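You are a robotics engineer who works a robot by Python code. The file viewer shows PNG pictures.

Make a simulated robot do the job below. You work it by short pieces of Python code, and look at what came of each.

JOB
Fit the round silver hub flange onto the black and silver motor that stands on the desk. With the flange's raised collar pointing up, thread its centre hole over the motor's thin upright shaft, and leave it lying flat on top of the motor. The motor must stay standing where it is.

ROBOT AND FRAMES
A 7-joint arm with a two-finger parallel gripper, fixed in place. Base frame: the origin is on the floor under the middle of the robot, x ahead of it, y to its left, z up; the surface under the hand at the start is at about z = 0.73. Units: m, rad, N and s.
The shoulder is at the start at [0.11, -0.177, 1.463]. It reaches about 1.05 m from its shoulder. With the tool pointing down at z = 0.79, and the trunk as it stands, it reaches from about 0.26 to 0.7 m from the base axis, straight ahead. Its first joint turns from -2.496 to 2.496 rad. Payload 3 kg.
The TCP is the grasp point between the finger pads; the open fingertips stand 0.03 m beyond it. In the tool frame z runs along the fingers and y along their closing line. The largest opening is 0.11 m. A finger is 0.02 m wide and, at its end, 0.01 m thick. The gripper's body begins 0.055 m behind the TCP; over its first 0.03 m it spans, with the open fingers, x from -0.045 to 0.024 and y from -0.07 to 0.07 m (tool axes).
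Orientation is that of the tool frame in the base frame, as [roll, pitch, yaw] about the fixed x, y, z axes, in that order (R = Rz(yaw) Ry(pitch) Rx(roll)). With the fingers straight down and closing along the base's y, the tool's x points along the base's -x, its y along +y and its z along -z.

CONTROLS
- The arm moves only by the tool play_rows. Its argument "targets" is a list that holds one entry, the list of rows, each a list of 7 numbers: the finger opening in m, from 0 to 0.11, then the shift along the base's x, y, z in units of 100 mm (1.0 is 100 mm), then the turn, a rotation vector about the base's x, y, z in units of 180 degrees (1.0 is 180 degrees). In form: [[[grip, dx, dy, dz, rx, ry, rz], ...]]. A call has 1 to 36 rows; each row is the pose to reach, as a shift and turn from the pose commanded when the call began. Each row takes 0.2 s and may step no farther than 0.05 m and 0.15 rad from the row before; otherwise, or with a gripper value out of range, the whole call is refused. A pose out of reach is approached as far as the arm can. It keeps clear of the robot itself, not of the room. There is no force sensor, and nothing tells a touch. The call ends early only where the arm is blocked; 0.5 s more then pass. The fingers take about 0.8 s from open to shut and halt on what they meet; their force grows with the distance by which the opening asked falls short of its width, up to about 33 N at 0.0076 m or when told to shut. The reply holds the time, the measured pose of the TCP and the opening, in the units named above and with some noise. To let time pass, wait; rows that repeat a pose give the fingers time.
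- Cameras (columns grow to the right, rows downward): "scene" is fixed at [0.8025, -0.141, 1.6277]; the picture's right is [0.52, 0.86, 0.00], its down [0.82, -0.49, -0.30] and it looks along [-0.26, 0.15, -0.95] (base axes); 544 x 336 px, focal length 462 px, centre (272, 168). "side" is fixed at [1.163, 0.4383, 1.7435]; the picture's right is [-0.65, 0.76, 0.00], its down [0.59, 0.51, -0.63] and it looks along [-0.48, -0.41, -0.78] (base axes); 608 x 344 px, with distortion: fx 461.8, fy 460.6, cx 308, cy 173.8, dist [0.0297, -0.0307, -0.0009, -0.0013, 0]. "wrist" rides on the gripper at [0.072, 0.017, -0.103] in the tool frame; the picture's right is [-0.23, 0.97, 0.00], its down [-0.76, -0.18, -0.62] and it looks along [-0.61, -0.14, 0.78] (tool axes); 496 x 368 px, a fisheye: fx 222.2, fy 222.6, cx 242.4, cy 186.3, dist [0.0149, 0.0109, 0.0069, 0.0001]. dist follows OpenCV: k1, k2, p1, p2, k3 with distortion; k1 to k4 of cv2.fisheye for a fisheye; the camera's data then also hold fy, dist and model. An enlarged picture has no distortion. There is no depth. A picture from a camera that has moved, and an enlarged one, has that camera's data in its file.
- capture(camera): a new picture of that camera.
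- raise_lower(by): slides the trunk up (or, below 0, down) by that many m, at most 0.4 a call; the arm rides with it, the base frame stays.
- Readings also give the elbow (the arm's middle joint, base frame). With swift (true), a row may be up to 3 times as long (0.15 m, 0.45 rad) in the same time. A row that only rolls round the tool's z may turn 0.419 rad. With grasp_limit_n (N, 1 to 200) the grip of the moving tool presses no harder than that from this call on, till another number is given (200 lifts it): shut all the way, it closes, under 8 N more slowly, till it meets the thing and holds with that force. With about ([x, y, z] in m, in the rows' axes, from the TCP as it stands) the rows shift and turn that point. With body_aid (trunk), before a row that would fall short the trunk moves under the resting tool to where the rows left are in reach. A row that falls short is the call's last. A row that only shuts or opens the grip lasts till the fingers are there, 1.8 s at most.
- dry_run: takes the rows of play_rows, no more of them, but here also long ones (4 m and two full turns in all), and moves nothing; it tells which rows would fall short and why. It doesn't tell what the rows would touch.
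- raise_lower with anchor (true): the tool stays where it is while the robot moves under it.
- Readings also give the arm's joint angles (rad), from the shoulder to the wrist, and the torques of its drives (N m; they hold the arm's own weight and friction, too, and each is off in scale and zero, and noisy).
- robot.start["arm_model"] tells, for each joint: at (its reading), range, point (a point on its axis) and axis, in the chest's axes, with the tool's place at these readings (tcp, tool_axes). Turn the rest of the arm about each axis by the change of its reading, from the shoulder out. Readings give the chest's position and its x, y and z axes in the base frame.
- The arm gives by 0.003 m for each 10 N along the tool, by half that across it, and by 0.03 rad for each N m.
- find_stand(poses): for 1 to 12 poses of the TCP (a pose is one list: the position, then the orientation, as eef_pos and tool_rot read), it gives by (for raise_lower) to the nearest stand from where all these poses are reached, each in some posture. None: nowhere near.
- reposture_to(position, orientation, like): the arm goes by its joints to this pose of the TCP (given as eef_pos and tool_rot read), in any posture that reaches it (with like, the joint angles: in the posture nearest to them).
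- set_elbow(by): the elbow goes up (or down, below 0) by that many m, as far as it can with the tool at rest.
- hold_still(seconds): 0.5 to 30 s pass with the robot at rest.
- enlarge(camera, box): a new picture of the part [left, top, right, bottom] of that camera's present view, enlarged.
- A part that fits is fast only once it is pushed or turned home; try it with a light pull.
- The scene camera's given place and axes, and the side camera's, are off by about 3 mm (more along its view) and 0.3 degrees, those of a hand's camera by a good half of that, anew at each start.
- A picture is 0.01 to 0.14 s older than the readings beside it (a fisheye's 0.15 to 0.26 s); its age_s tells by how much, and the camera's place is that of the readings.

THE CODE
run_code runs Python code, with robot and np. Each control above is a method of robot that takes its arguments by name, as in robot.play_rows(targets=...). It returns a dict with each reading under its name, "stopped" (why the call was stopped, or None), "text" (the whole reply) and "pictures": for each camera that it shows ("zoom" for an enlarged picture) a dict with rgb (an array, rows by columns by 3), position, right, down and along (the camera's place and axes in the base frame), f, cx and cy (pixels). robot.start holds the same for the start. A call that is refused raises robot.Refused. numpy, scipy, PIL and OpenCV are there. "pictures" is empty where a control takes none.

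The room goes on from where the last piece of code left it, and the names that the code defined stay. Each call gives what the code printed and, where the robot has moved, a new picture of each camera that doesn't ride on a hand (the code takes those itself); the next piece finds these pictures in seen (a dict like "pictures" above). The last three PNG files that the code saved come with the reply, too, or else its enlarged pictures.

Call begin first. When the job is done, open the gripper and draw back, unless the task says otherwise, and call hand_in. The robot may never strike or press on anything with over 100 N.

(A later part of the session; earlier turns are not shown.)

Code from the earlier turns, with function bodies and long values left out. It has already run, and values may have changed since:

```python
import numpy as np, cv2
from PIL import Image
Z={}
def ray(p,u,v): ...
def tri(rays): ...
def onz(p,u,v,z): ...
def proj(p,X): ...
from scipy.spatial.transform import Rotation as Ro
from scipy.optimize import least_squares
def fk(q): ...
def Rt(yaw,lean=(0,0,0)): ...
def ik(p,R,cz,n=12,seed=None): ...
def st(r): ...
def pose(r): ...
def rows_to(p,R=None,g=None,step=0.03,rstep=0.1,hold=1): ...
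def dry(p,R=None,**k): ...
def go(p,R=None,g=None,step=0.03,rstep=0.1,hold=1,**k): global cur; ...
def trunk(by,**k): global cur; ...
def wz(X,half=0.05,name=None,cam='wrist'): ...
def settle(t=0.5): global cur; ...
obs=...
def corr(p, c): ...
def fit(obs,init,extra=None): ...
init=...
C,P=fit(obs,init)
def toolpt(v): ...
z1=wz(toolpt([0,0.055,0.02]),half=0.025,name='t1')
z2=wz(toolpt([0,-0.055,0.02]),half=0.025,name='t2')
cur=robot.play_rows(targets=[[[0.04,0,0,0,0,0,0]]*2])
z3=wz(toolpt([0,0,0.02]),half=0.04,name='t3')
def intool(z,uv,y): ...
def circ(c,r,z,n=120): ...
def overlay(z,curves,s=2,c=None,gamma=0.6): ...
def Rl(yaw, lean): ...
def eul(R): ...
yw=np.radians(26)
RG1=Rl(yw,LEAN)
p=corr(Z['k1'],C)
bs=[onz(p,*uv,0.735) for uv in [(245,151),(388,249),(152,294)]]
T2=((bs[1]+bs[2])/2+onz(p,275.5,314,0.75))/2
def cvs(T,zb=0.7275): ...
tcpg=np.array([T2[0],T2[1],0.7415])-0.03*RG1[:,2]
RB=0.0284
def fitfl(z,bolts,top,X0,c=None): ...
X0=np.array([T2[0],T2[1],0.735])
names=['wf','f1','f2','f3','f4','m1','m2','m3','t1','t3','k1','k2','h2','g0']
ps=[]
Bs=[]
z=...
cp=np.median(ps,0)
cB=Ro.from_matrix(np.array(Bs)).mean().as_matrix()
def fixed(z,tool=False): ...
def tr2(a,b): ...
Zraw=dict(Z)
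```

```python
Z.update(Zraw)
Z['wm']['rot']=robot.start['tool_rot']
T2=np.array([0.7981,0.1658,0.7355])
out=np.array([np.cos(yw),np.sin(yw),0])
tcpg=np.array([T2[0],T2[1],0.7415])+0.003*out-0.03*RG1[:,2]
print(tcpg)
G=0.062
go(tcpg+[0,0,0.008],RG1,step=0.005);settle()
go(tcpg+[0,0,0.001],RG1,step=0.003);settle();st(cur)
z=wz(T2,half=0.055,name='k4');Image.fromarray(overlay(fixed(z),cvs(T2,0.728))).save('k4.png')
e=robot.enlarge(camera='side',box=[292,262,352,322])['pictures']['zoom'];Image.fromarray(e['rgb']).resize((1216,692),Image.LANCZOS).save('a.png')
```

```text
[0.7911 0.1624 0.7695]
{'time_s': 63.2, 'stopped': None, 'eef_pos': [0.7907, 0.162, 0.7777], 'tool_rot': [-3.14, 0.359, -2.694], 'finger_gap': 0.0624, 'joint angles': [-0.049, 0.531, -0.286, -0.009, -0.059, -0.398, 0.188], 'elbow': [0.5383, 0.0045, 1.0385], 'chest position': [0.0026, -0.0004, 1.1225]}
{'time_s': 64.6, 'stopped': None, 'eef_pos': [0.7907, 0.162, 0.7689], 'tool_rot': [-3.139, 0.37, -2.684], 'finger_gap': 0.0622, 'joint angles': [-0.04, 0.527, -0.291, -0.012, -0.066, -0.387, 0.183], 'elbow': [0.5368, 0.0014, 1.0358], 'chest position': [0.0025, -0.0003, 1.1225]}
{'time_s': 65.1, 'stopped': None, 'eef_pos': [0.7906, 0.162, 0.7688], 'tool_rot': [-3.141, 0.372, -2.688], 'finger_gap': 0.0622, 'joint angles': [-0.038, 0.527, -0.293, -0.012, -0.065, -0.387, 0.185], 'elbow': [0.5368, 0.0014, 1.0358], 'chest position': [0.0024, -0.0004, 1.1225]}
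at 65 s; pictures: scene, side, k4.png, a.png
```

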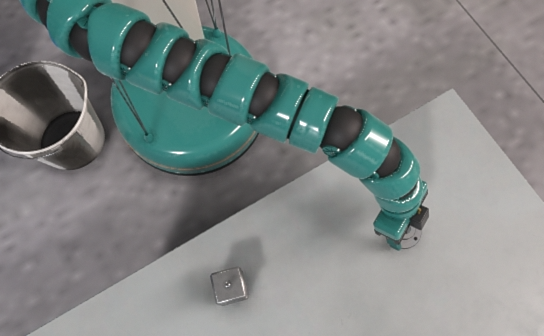

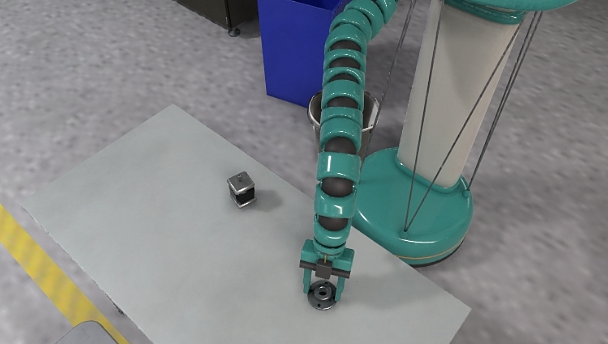

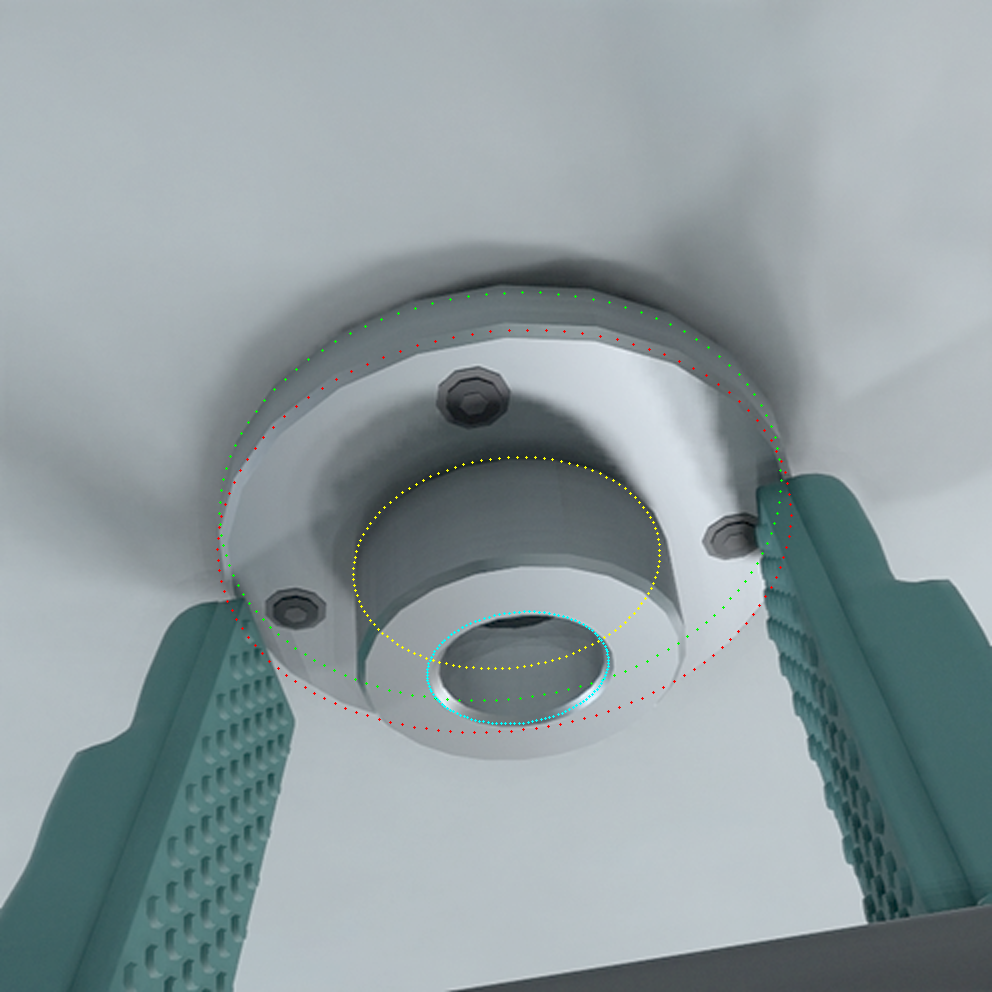

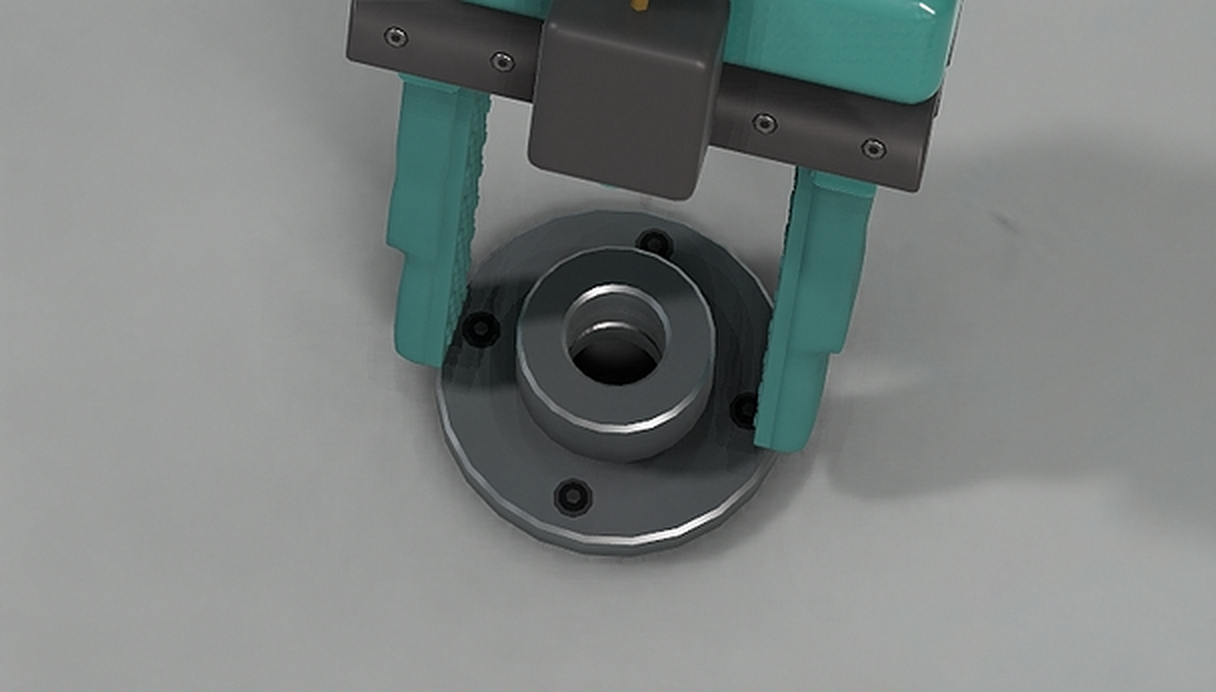

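```python
cur=robot.play_rows(targets=[[[0.05,0,0,0,0,0,0],[0.0,0,0,0,0,0,0],[0.0,0,0,0,0,0,0]]],grasp_limit_n=30);st(cur)
G=0.0
settle();st(cur);print(cur['joint torques'])
grasp=dict(cur)
z=wz(T2,half=0.055,name='k5');Image.fromarray(overlay(fixed(z),cvs(T2,0.728))).save('k5.png')
```

```text
{'time_s': 66.3, 'stopped': None, 'eef_pos': [0.7903, 0.1625, 0.7689], 'tool_rot': [-3.141, 0.37, -2.685], 'finger_gap': 0.0394, 'joint angles': [-0.038, 0.525, -0.293, -0.01, -0.063, -0.389, 0.182], 'elbow': [0.5371, 0.0009, 1.0336], 'chest position': [0.0024, -0.0003, 1.1225]}
{'time_s': 66.8, 'stopped': None, 'eef_pos': [0.7902, 0.1622, 0.7689], 'tool_rot': [-3.141, 0.37, -2.685], 'finger_gap': 0.0394, 'joint angles': [-0.037, 0.527, -0.293, -0.012, -0.063, -0.389, 0.183], 'elbow': [0.5371, 0.0009, 1.0336], 'chest position': [0.0023, -0.0003, 1.1225]}
[1.27, 13.92, 0.69, -0.39, -0.09, -0.93, -0.14]
at 67 s; pictures: scene, side, k5.png
```

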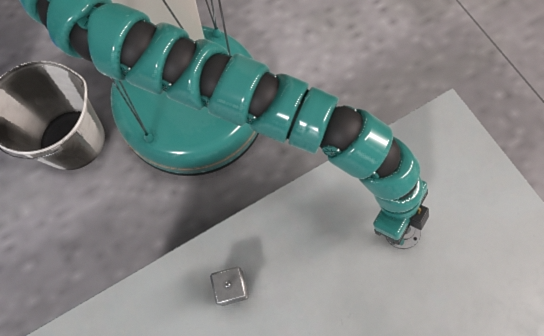

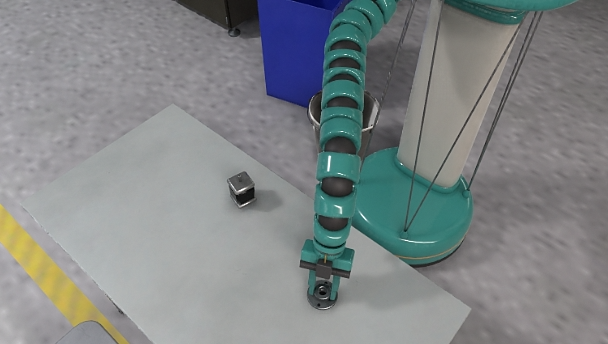

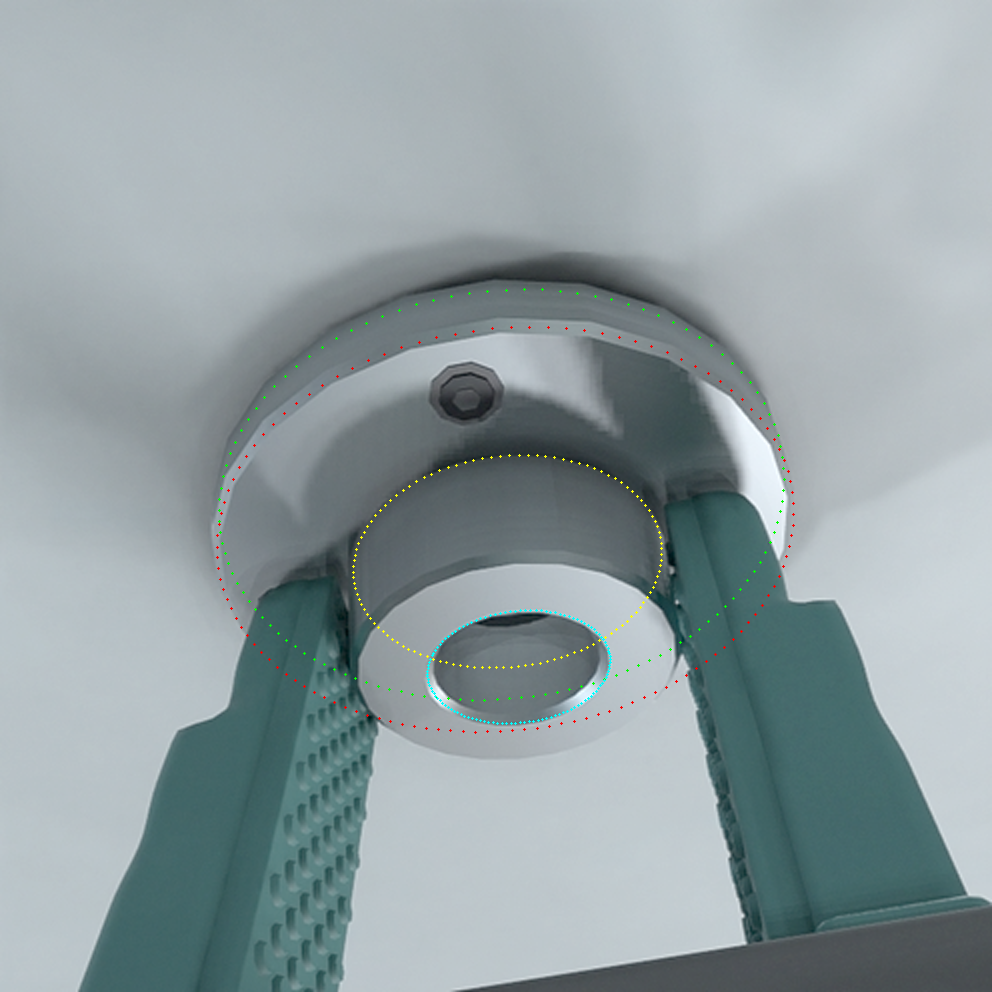

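```python
pg,Rg=pose(grasp)
FB=Rg.inv().apply(np.array([T2[0],T2[1],0.7278])-pg)   # flange bottom centre in tool frame
FN=Rg.inv().apply([0,0,1])
print(FB,FN)
go(pg+[0,0,0.02],RG1,step=0.005)
go(pg+[0,0,0.07],RG1,step=0.012);settle();st(cur)
def wz2(box,name):
    z=robot.enlarge(camera='wrist',box=box)['pictures']['zoom'];z['eef']=cur['eef_pos'];z['rot']=cur['tool_rot'];Z[name]=z;return z
def tcirc(r,h,FB_=None,FN_=None):
    b=FB if FB_ is None else FB_;n=FN if FN_ is None else FN_
    e1=np.cross(n,[0,1,0]);e1/=np.linalg.norm(e1);e2=np.cross(n,e1);a=np.linspace(0,2*np.pi,120)
    return b+h*n+r*(np.outer(np.cos(a),e1)+np.outer(np.sin(a),e2))
def tcv(b=None,n=None): return [(tcirc(0.036,0.0065,b,n),(255,0,0)),(tcirc(0.036,0.0005,b,n),(0,255,0)),(tcirc(0.0195,0.007,b,n),(255,255,0)),(tcirc(0.011,0.0225,b,n),(0,255,255))]
z=wz(toolpt(FB+0.008*FN),half=0.055,name='k6');Image.fromarray(overlay(fixed(z,True),tcv())).save('k6.png')
```

```text
[ 0.0068 -0.0002  0.0415] [-0.3616 -0.0006 -0.9323]
{'time_s': 68.3, 'stopped': None, 'eef_pos': [0.7913, 0.1621, 0.7896], 'tool_rot': [3.14, 0.368, -2.685], 'finger_gap': 0.0394, 'joint angles': [-0.014, 0.534, -0.309, -0.005, -0.049, -0.405, 0.187], 'elbow': [0.5386, 0.0007, 1.0443], 'chest position': [0.0029, -0.0003, 1.1225]}
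{'time_s': 69.8, 'stopped': None, 'eef_pos': [0.7892, 0.1619, 0.8376], 'tool_rot': [3.14, 0.368, -2.685], 'finger_gap': 0.0394, 'joint angles': [0.026, 0.552, -0.337, 0.016, -0.021, -0.445, 0.199], 'elbow': [0.5351, -0.0083, 1.0708], 'chest position': [0.0029, -0.0003, 1.1225]}
{'time_s': 70.3, 'stopped': None, 'eef_pos': [0.7893, 0.1617, 0.8376], 'tool_rot': [3.14, 0.368, -2.685], 'finger_gap': 0.0394, 'joint angles': [0.028, 0.552, -0.337, 0.016, -0.021, -0.445, 0.199], 'elbow': [0.5351, -0.0083, 1.0708], 'chest position': [0.0029, -0.0003, 1.1225]}
at 70 s; pictures: scene, side, k6.png
```

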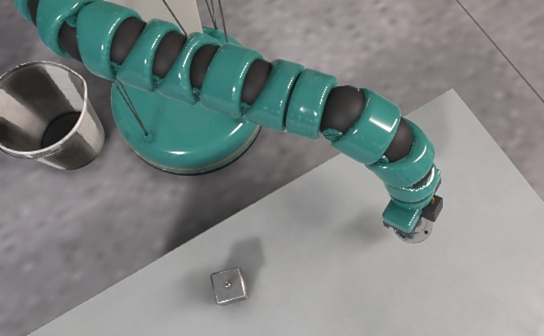

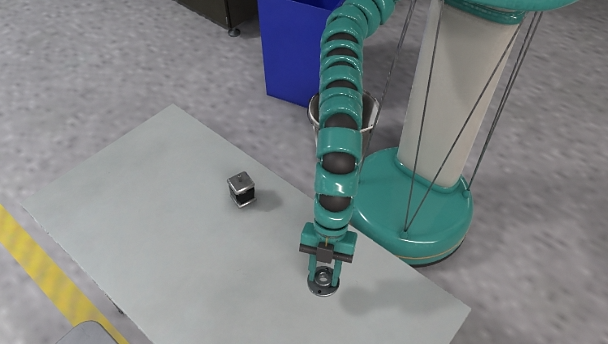

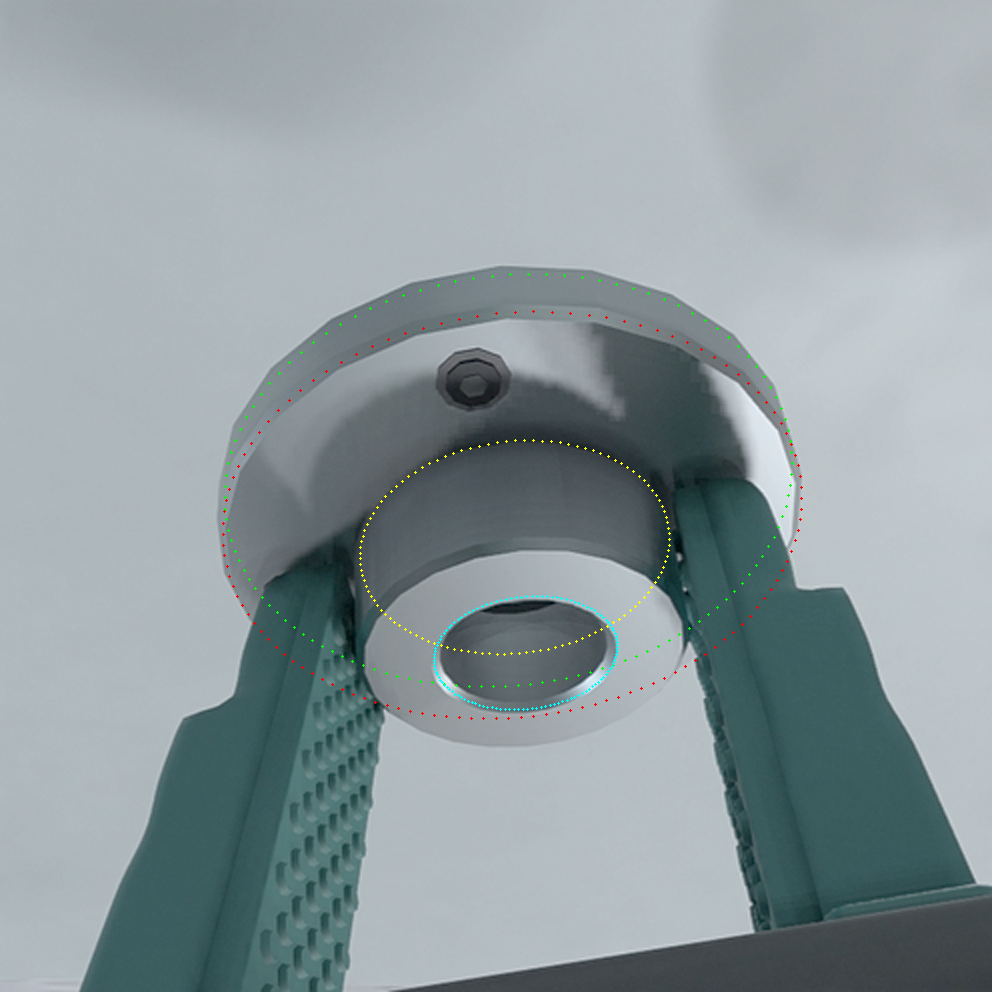

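```python
S=np.array([0.7204,-0.1745,0.8259]);ZT=0.8039
def tcp_for(fb,R): return np.array(fb)-R@FB
dry(tcp_for([T2[0],T2[1],0.87],RG1),RG1)
for ydeg in [0,13,26,45]:
    R=Rl(np.radians(ydeg),0.370)
    ps_=[list(tcp_for([S[0],S[1],z],R))+eul(R) for z in (0.80,0.84,0.88)]
    print(ydeg,R@FN,robot.find_stand(poses=ps_)['text'],[robot.find_stand(poses=[p])['text'] for p in ps_])
```

```text
every row is in reach
0 [ 0.     -0.0006  1.    ] by: 0.1 ['by: 0.0', 'by: 0.1', 'by: 0.1']
13 [ 0.0001 -0.0005  1.    ] by: 0.1 ['by: 0.0', 'by: 0.0', 'by: 0.1']
26 [ 0.0002 -0.0005  1.    ] by: 0.1 ['by: 0.0', 'by: 0.0', 'by: 0.1']
45 [ 0.0004 -0.0004  1.    ] by: 0.1 ['by: 0.0', 'by: 0.1', 'by: -0.1']
at 70 s; pictures: scene, side
```

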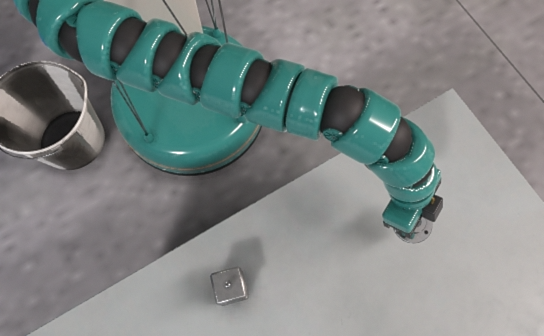

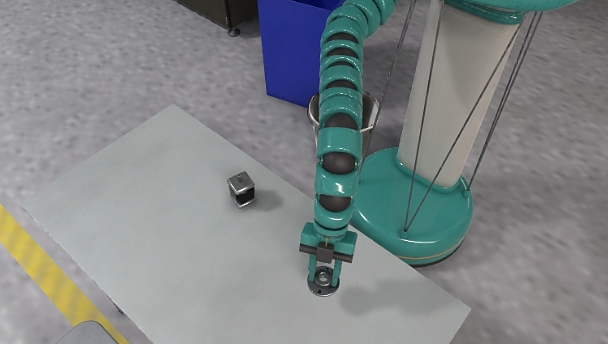

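```python
trunk(0.14);settle()
for ydeg in [0,13,26]:
    R=Rl(np.radians(ydeg),0.370)
    r1=rows_to(tcp_for([S[0],S[1],0.89],R),R,hold=0)[0]
    last=list(r1[-1])
    r2=[last[:3]+[last[3]-0.15*k]+last[4:] for k in range(1,7)]
    print(ydeg,len(r1),robot.dry_run(targets=[r1+r2])['text'])
```

```text
{'time_s': 72.4, 'stopped': None, 'eef_pos': [0.7896, 0.162, 0.9774], 'tool_rot': [3.141, 0.365, -2.686], 'finger_gap': 0.0394, 'joint angles': [0.023, 0.56, -0.333, 0.005, -0.005, -0.438, 0.199], 'elbow': [0.5354, -0.0026, 1.2139], 'chest position': [0.0035, 0.0004, 1.2606]}
0 12 every row is in reach
13 12 every row is in reach
26 12 every row is in reach
at 73 s; pictures: scene, side
```

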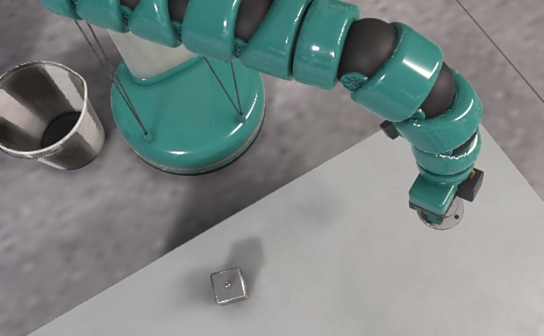

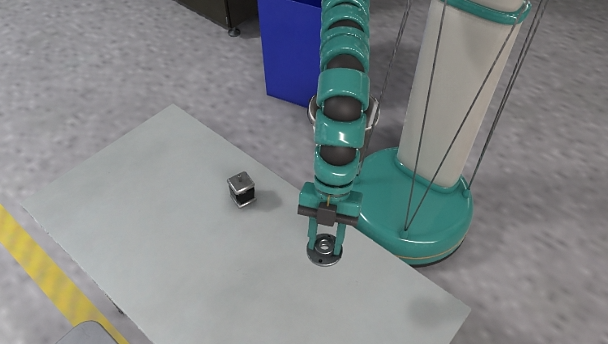

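```python
RP=Rl(np.radians(13),0.370)
go(tcp_for([S[0],S[1],0.885],RP),RP,step=0.02);settle();st(cur)
def mcv(off=np.zeros(3)):
    q=[P[k]+off for k in 'abcda'];e=np.concatenate([np.linspace(q[i],q[i+1],20) for i in range(4)])
    return [(e,(255,0,0)),(circ(S+off,0.004,S[2]+off[2],24),(0,255,0))]
z=wz([S[0],S[1],0.845],half=0.08,name='n1')
im=overlay(fixed(z),mcv());Image.fromarray(im).save('n1.png')
```

```text
{'time_s': 78.2, 'stopped': None, 'eef_pos': [0.7134, -0.1764, 0.9275], 'tool_rot': [-3.137, 0.364, -2.918], 'finger_gap': 0.0394, 'joint angles': [0.387, 0.229, -0.508, 0.422, -0.836, -0.675, -0.595], 'elbow': [0.4524, -0.1113, 1.0571], 'chest position': [0.0035, -0.0014, 1.2625]}
{'time_s': 78.7, 'stopped': None, 'eef_pos': [0.7133, -0.1766, 0.9277], 'tool_rot': [-3.137, 0.364, -2.918], 'finger_gap': 0.0394, 'joint angles': [0.387, 0.229, -0.508, 0.422, -0.838, -0.675, -0.595], 'elbow': [0.4524, -0.1113, 1.0571], 'chest position': [0.0035, -0.0014, 1.2625]}
at 79 s; pictures: scene, side, n1.png
```

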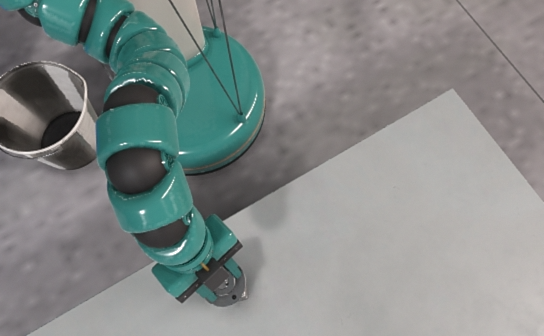

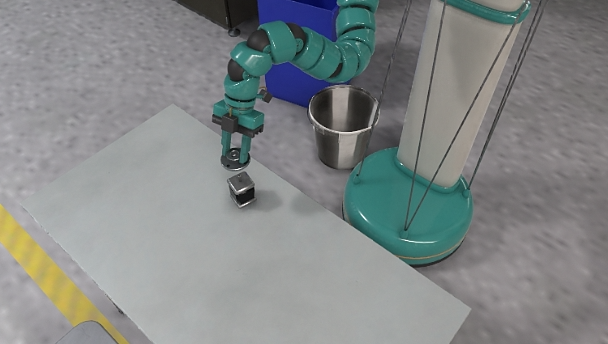

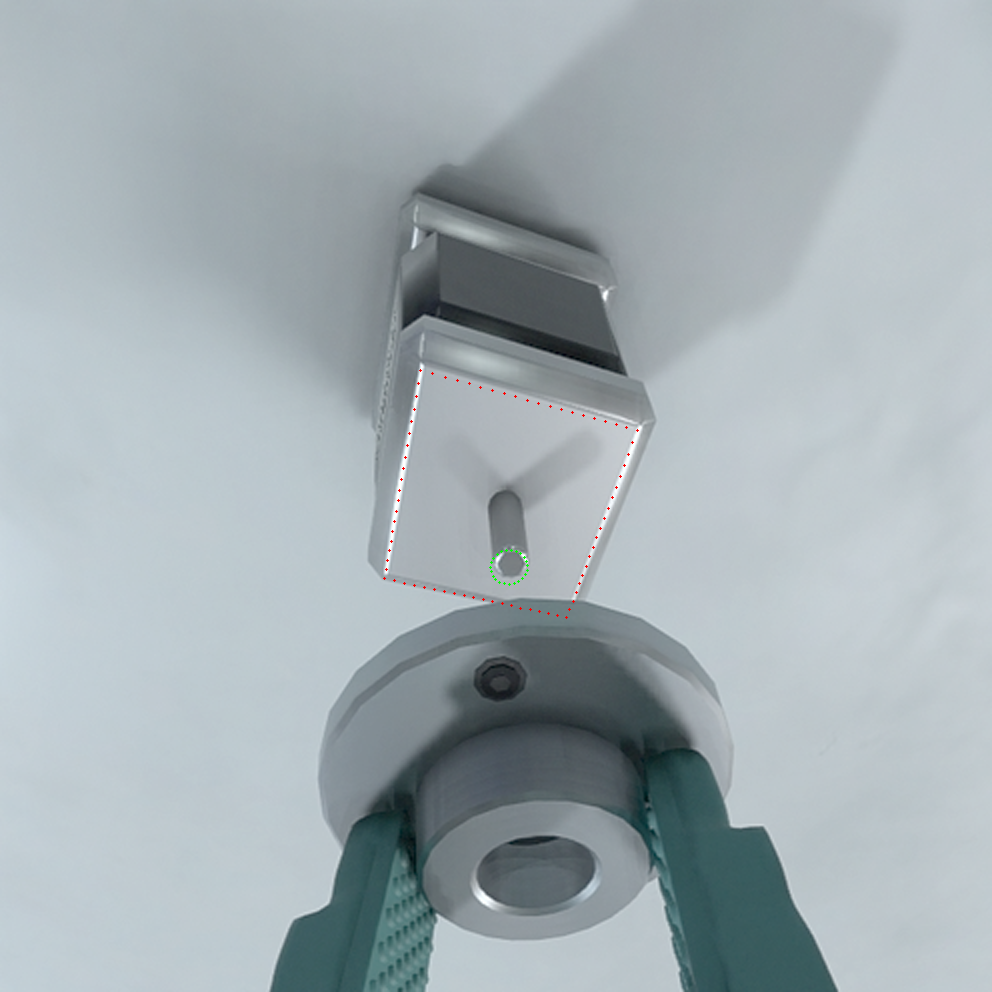

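```python
def fbnow():
    p,R=pose(cur);return p+R.apply(FB),R.apply(FN)
go(tcp_for([S[0],S[1],0.836],RP),RP,step=0.008);settle();print(fbnow())
z=wz([S[0],S[1],0.83],half=0.07,name='n2')
fb,fn=fbnow()
im=overlay(fixed(z),mcv()+cvs(fb,fb[2]));Image.fromarray(im).save('n2.png')
def ez(cam,box,name):
    e=robot.enlarge(camera=cam,box=box)['pictures']['zoom'];Z[name]=e
    Image.fromarray(((e['rgb']/255.)**0.7*255).astype(np.uint8)).resize((e['rgb'].shape[1]*2,e['rgb'].shape[0]*2),Image.LANCZOS).save(name+'.png');return e
ez('scene',[198,255,258,315],'a');ez('side',[210,150,270,210],'b');
```

```text
{'time_s': 80.5, 'stopped': None, 'eef_pos': [0.7119, -0.1769, 0.8749], 'tool_rot': [-3.141, 0.376, -2.919], 'finger_gap': 0.0394, 'joint angles': [0.405, 0.192, -0.499, 0.415, -0.794, -0.63, -0.602], 'elbow': [0.4354, -0.1127, 1.0215], 'chest position': [0.0034, -0.0014, 1.2625]}
(array([ 0.7207, -0.1751,  0.834 ]), array([-0.0059, -0.0013,  1.    ]))
at 81 s; pictures: scene, side, n2.png, a.png, b.png
```

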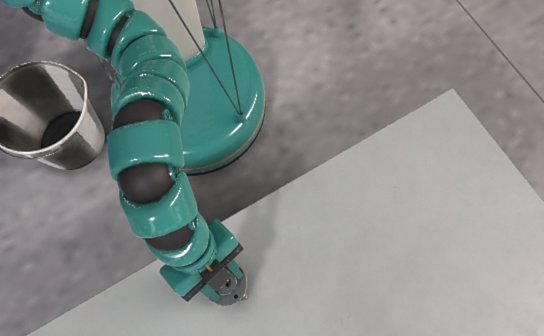

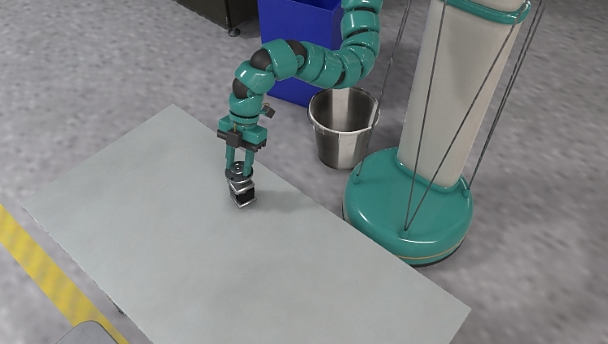

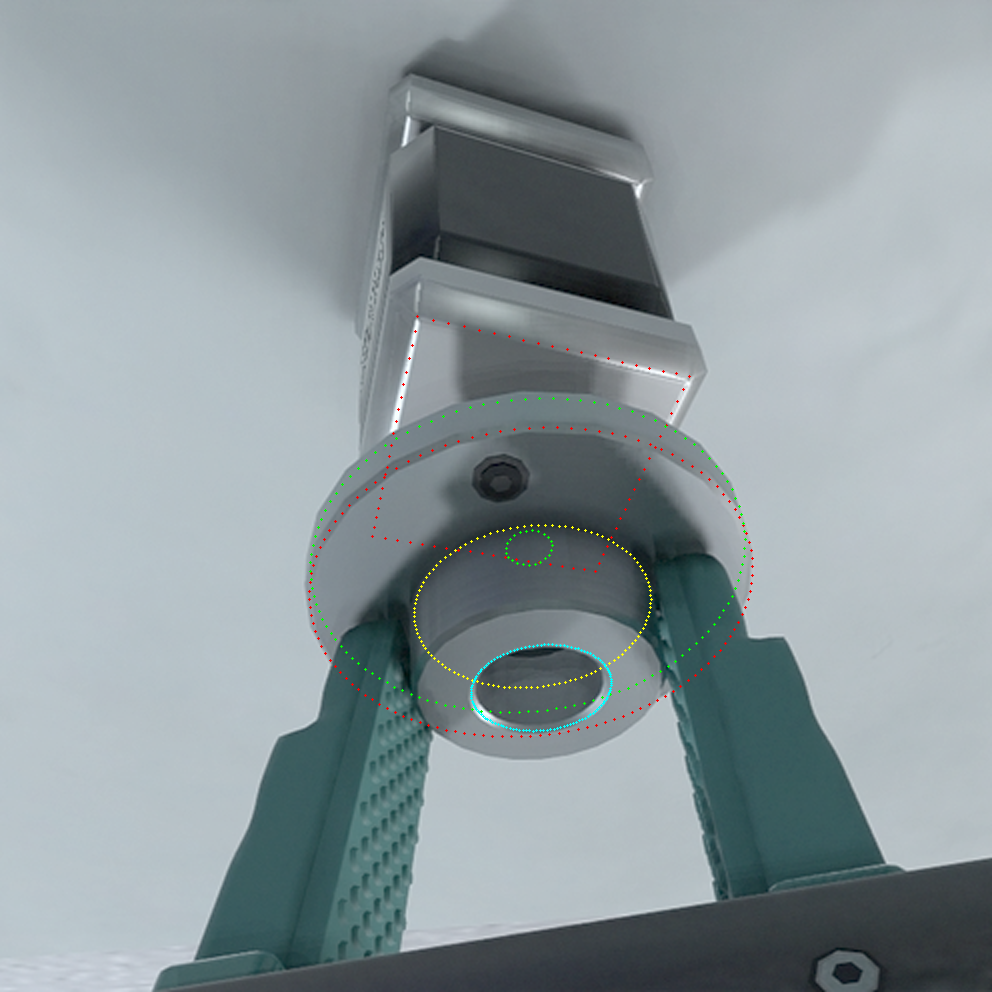

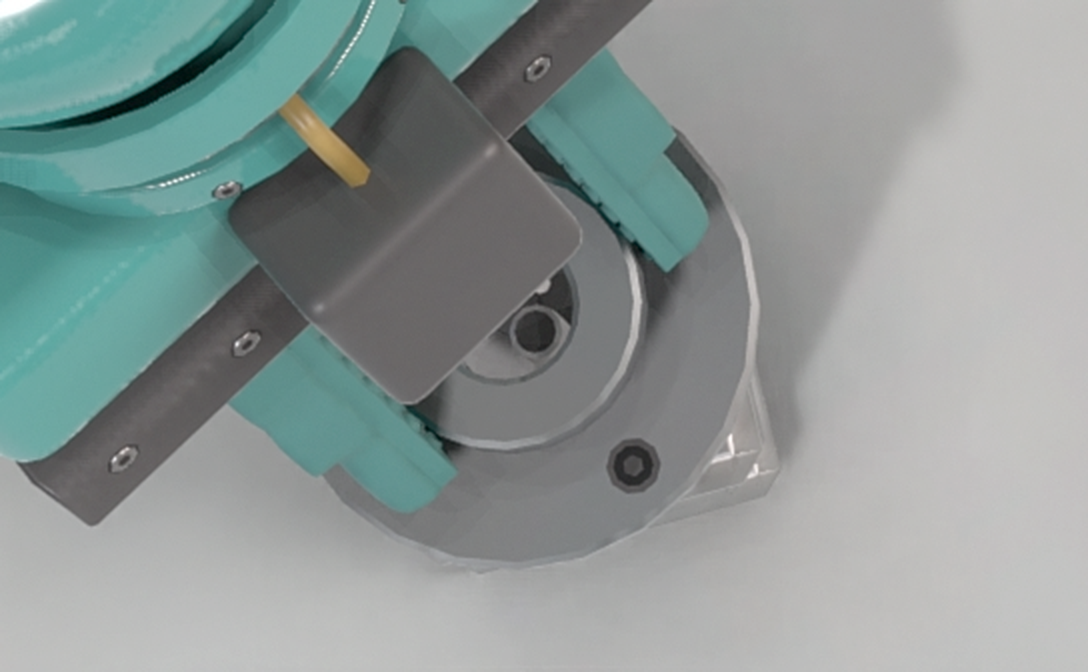

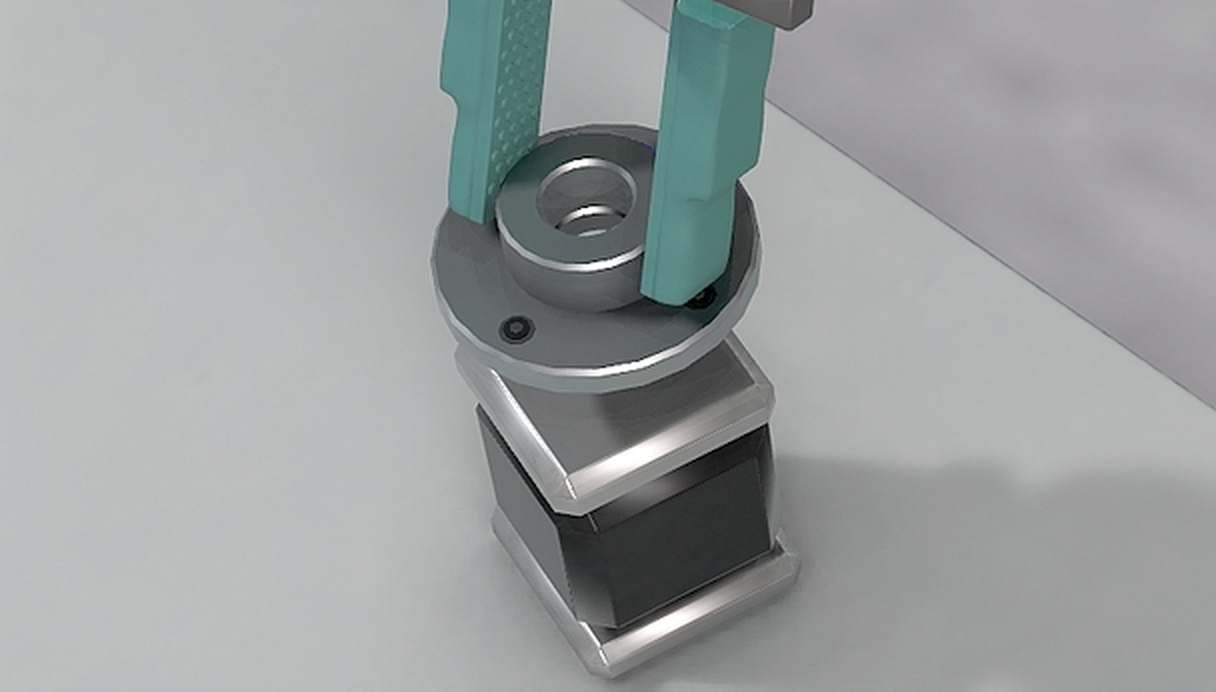

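```python
e=Z['a']
hs=onz(e,267.5,165.5,S[2]);ht=onz(e,254.5,157,fb[2]+0.0225);print('hole - shaft',ht-hs)
print(cur['joint torques'])
go(tcp_for([S[0]+0.0003,S[1]+0.0003,0.815],RP),RP,step=0.003);settle();print(fbnow(),cur['joint torques'])
z=wz([S[0],S[1],0.815],half=0.06,name='n3')
fb,fn=fbnow()
im=overlay(fixed(z),mcv()+cvs(fb,fb[2]));Image.fromarray(im).save('n3.png')
ez('scene',[198,255,258,315],'a');ez('side',[210,150,270,210],'b');
```

```text
hole - shaft [-0.0011 -0.0005  0.0306]
[0.47, 19.6, -6.38, 5.19, 0.65, 1.45, 0.05]
{'time_s': 82.8, 'stopped': None, 'eef_pos': [0.7122, -0.1758, 0.8585], 'tool_rot': [-3.14, 0.373, -2.91], 'finger_gap': 0.0394, 'joint angles': [0.421, 0.183, -0.494, 0.407, -0.77, -0.616, -0.6], 'elbow': [0.4345, -0.1127, 1.0134], 'chest position': [0.0034, -0.0014, 1.2625]}
(array([ 0.7208, -0.1741,  0.8174]), array([-0.0031,  0.0002,  1.    ])) [0.63, 19.0, -6.56, 5.12, 0.73, 1.43, -0.02]
at 83 s; pictures: scene, side, n3.png, a.png, b.png
```

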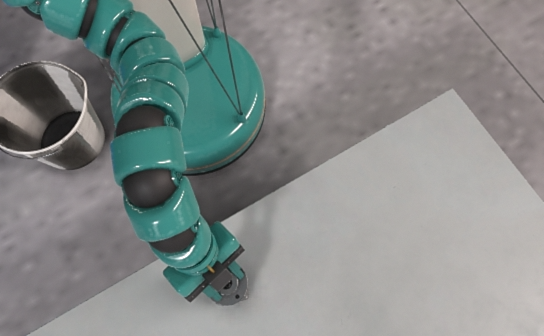

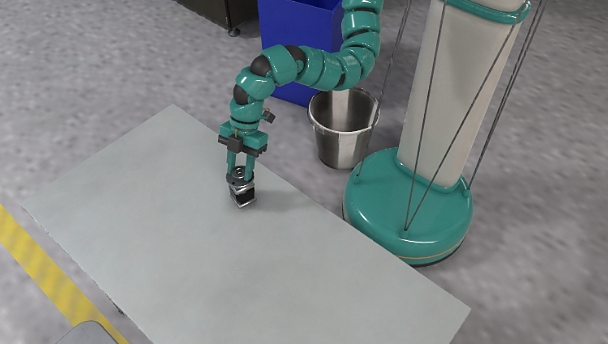

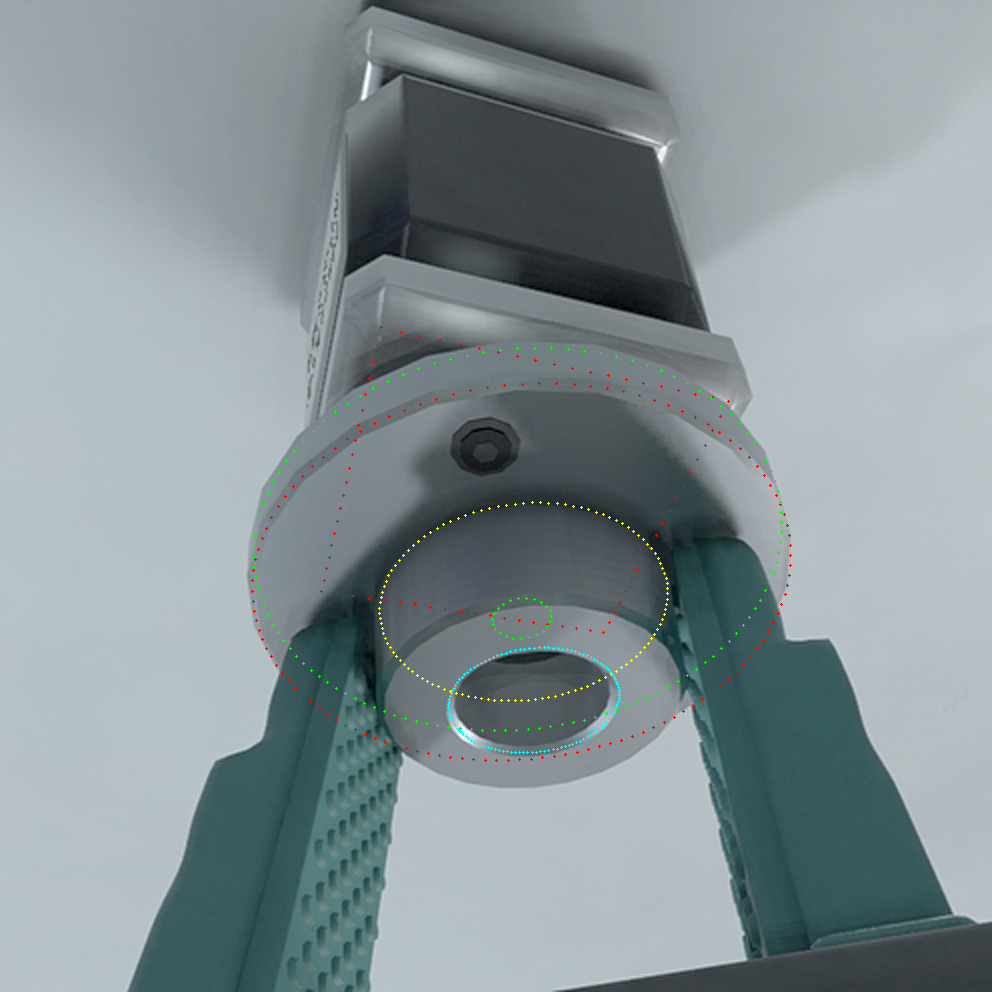

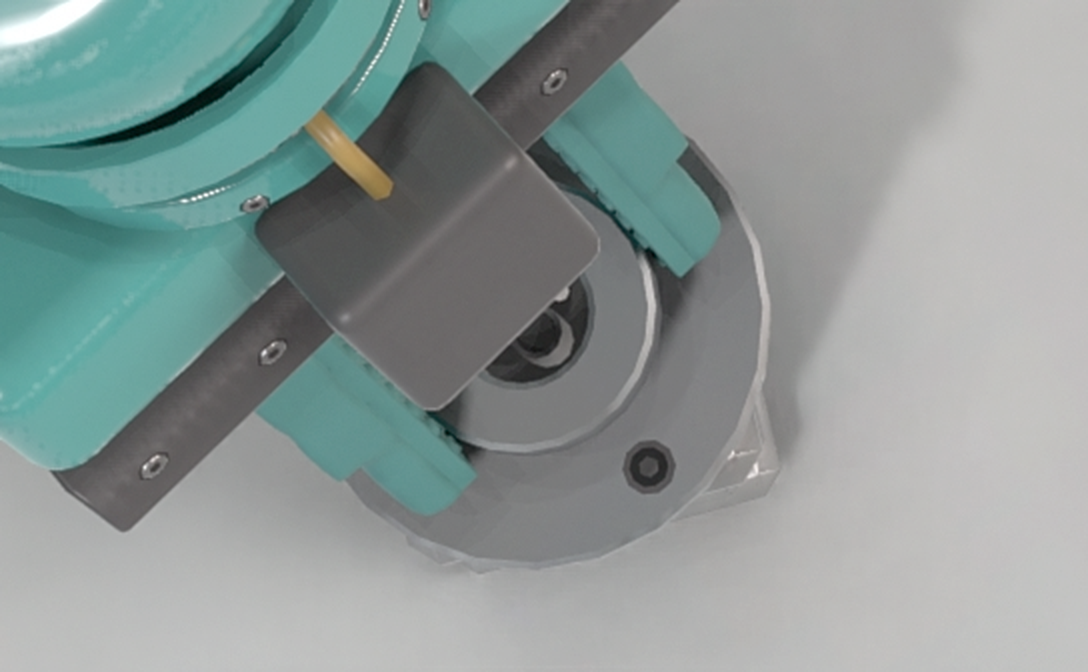

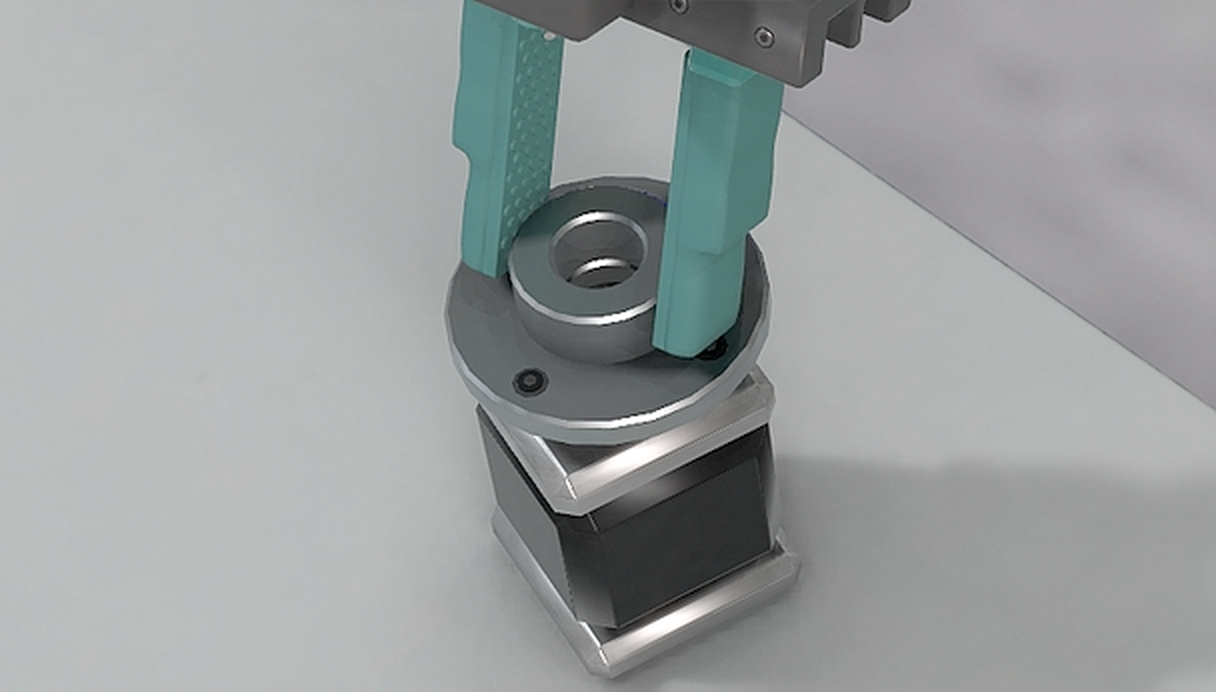

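```python
def rel(d,n=1,g=None,hold=1):
    global cur
    g=G if g is None else g
    rows=[[g]+[float(x)*10*k/n for x in d]+[0,0,0] for k in range(1,n+1)]
    cur=robot.play_rows(targets=[rows+[rows[-1]]*hold])
    if cur['stopped']:print('STOP',cur['stopped'])
    return cur
rel([0,0,-0.008],4);settle();print(fbnow(),cur['joint torques'])
for i in range(2):
    rel([0,0,-0.002],1);settle();print(fbnow(),cur['joint torques'])
z=wz([S[0],S[1],0.81],half=0.06,name='n4')
fb,fn=fbnow()
im=overlay(fixed(z),mcv()+cvs(fb,fb[2]));Image.fromarray(im).save('n4.png')
ez('scene',[198,255,258,315],'a');ez('side',[210,150,270,210],'b');
```

```text
(array([ 0.7218, -0.173 ,  0.8078]), array([-0.0017, -0.0014,  1.    ])) [0.67, 18.96, -6.89, 5.57, 0.68, 1.37, 0.0]
(array([ 0.7197, -0.1739,  0.8074]), array([ 0.0024, -0.0015,  1.    ])) [0.42, 19.1, -7.06, 5.1, 0.67, 1.33, 0.03]
(array([ 0.7186, -0.1745,  0.8054]), array([ 0.0014, -0.0018,  1.    ])) [0.5, 16.69, -6.0, 3.22, 0.56, 0.92, 0.0]
at 87 s; pictures: scene, side, n4.png, a.png, b.png
```

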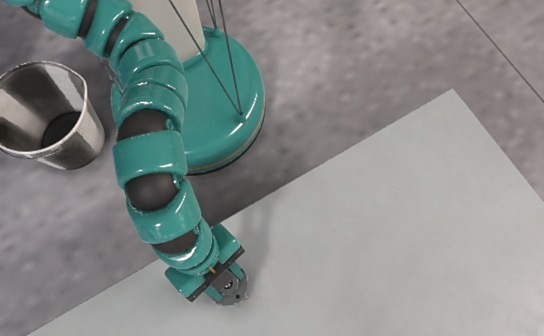

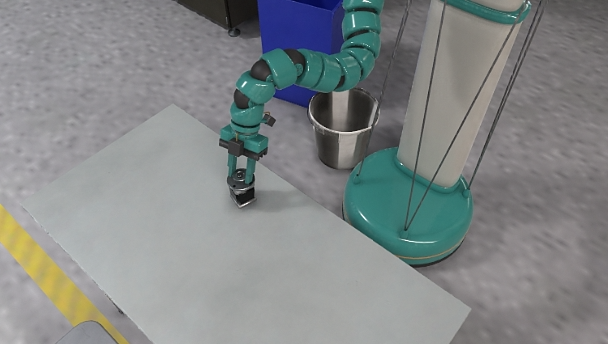

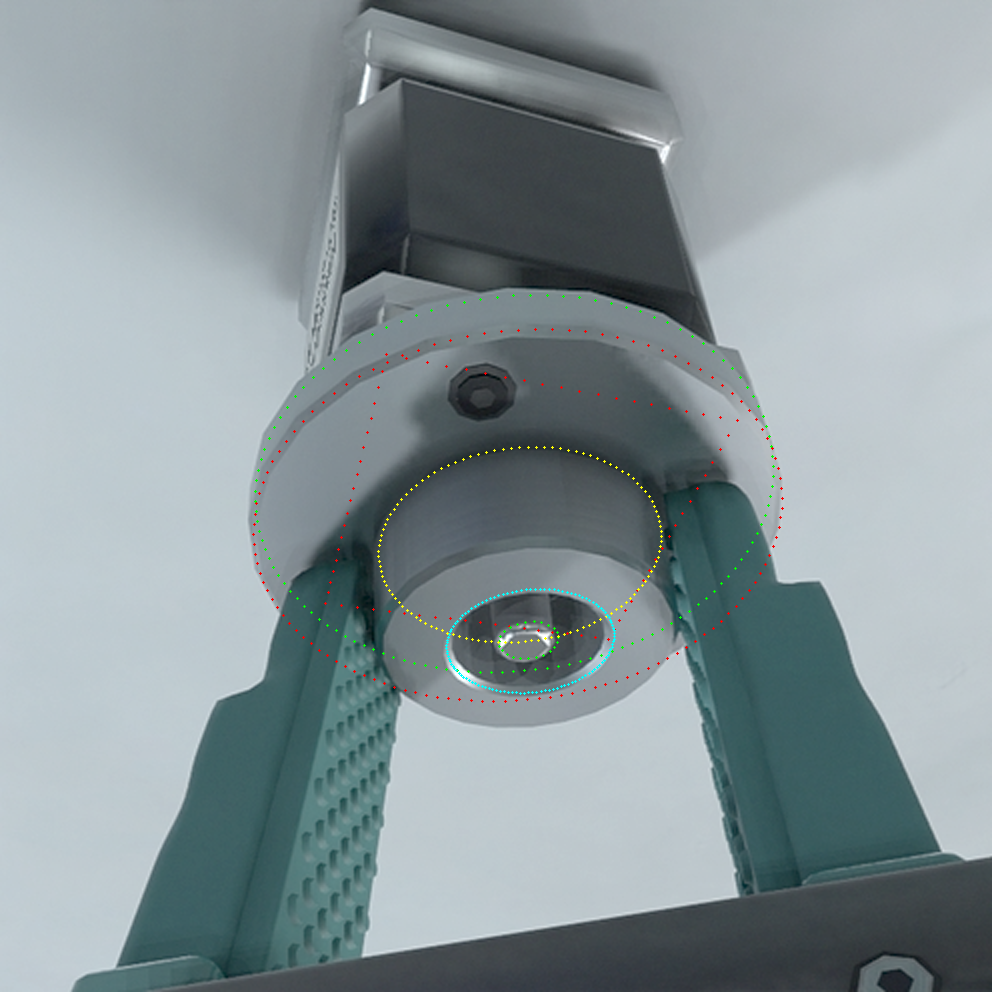

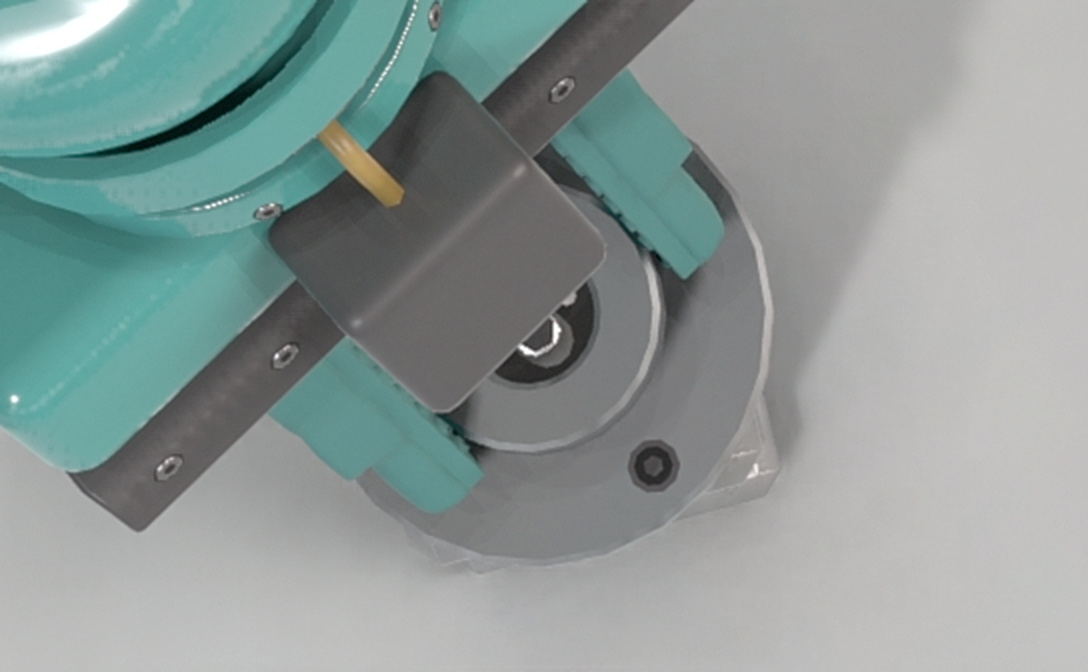

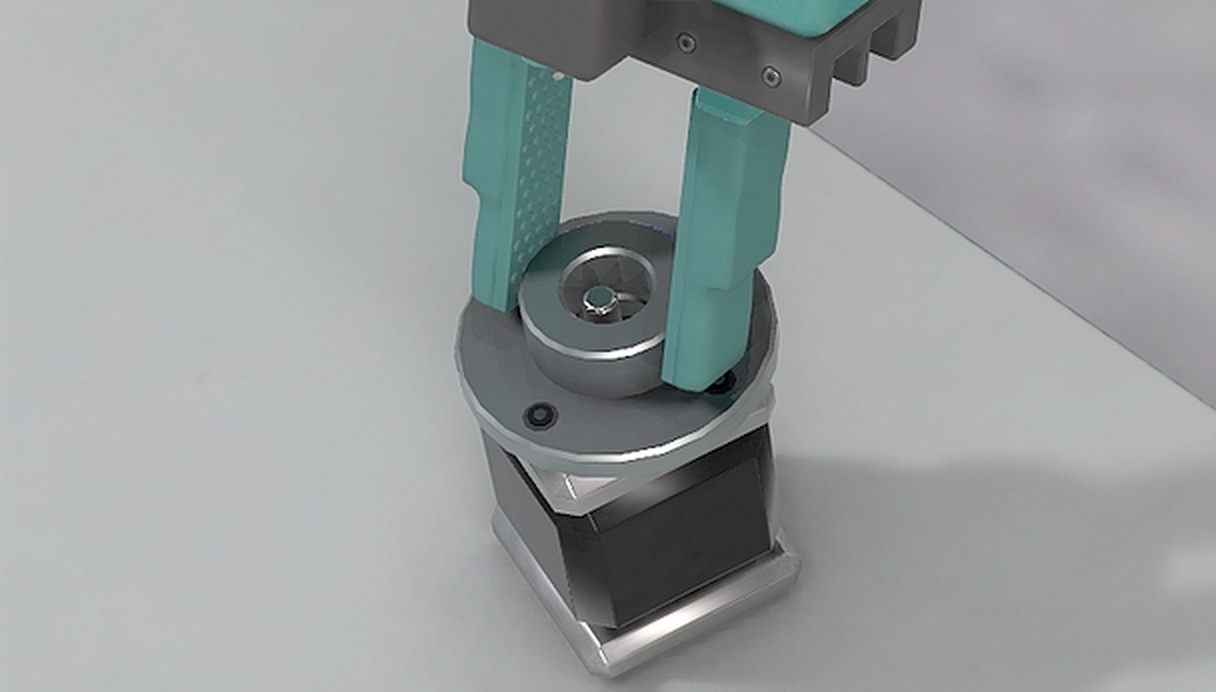

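```python
cur=robot.play_rows(targets=[[[0.045,0,0,0,0,0,0],[0.055,0,0,0,0,0,0],[0.07,0,0,0,0,0,0],[0.085,0,0,0,0,0,0]]]);G=0.085
settle();st(cur)
assert cur['finger_gap']>0.08
rel([0,0,0.02],4);rel([0,0,0.04],4);settle();st(cur)
z=wz([S[0],S[1],0.81],half=0.06,name='n5')
im=overlay(fixed(z),cvs(S,ZT));Image.fromarray(im).save('n5.png')
ez('side',[210,150,270,210],'b');
```

```text
{'time_s': 89.7, 'stopped': None, 'eef_pos': [0.7114, -0.1757, 0.8449], 'tool_rot': [3.139, 0.368, -2.912], 'finger_gap': 0.0852, 'joint angles': [0.436, 0.178, -0.49, 0.398, -0.75, -0.606, -0.592], 'elbow': [0.4343, -0.1146, 1.0061], 'chest position': [0.0031, -0.0013, 1.2625]}
{'time_s': 92.9, 'stopped': None, 'eef_pos': [0.7117, -0.1747, 0.9061], 'tool_rot': [3.141, 0.371, -2.913], 'finger_gap': 0.0852, 'joint angles': [0.44, 0.215, -0.555, 0.412, -0.89, -0.653, -0.616], 'elbow': [0.4453, -0.1081, 1.046], 'chest position': [0.0028, -0.0023, 1.2518]}
at 93 s; pictures: scene, side, n5.png, b.png
```

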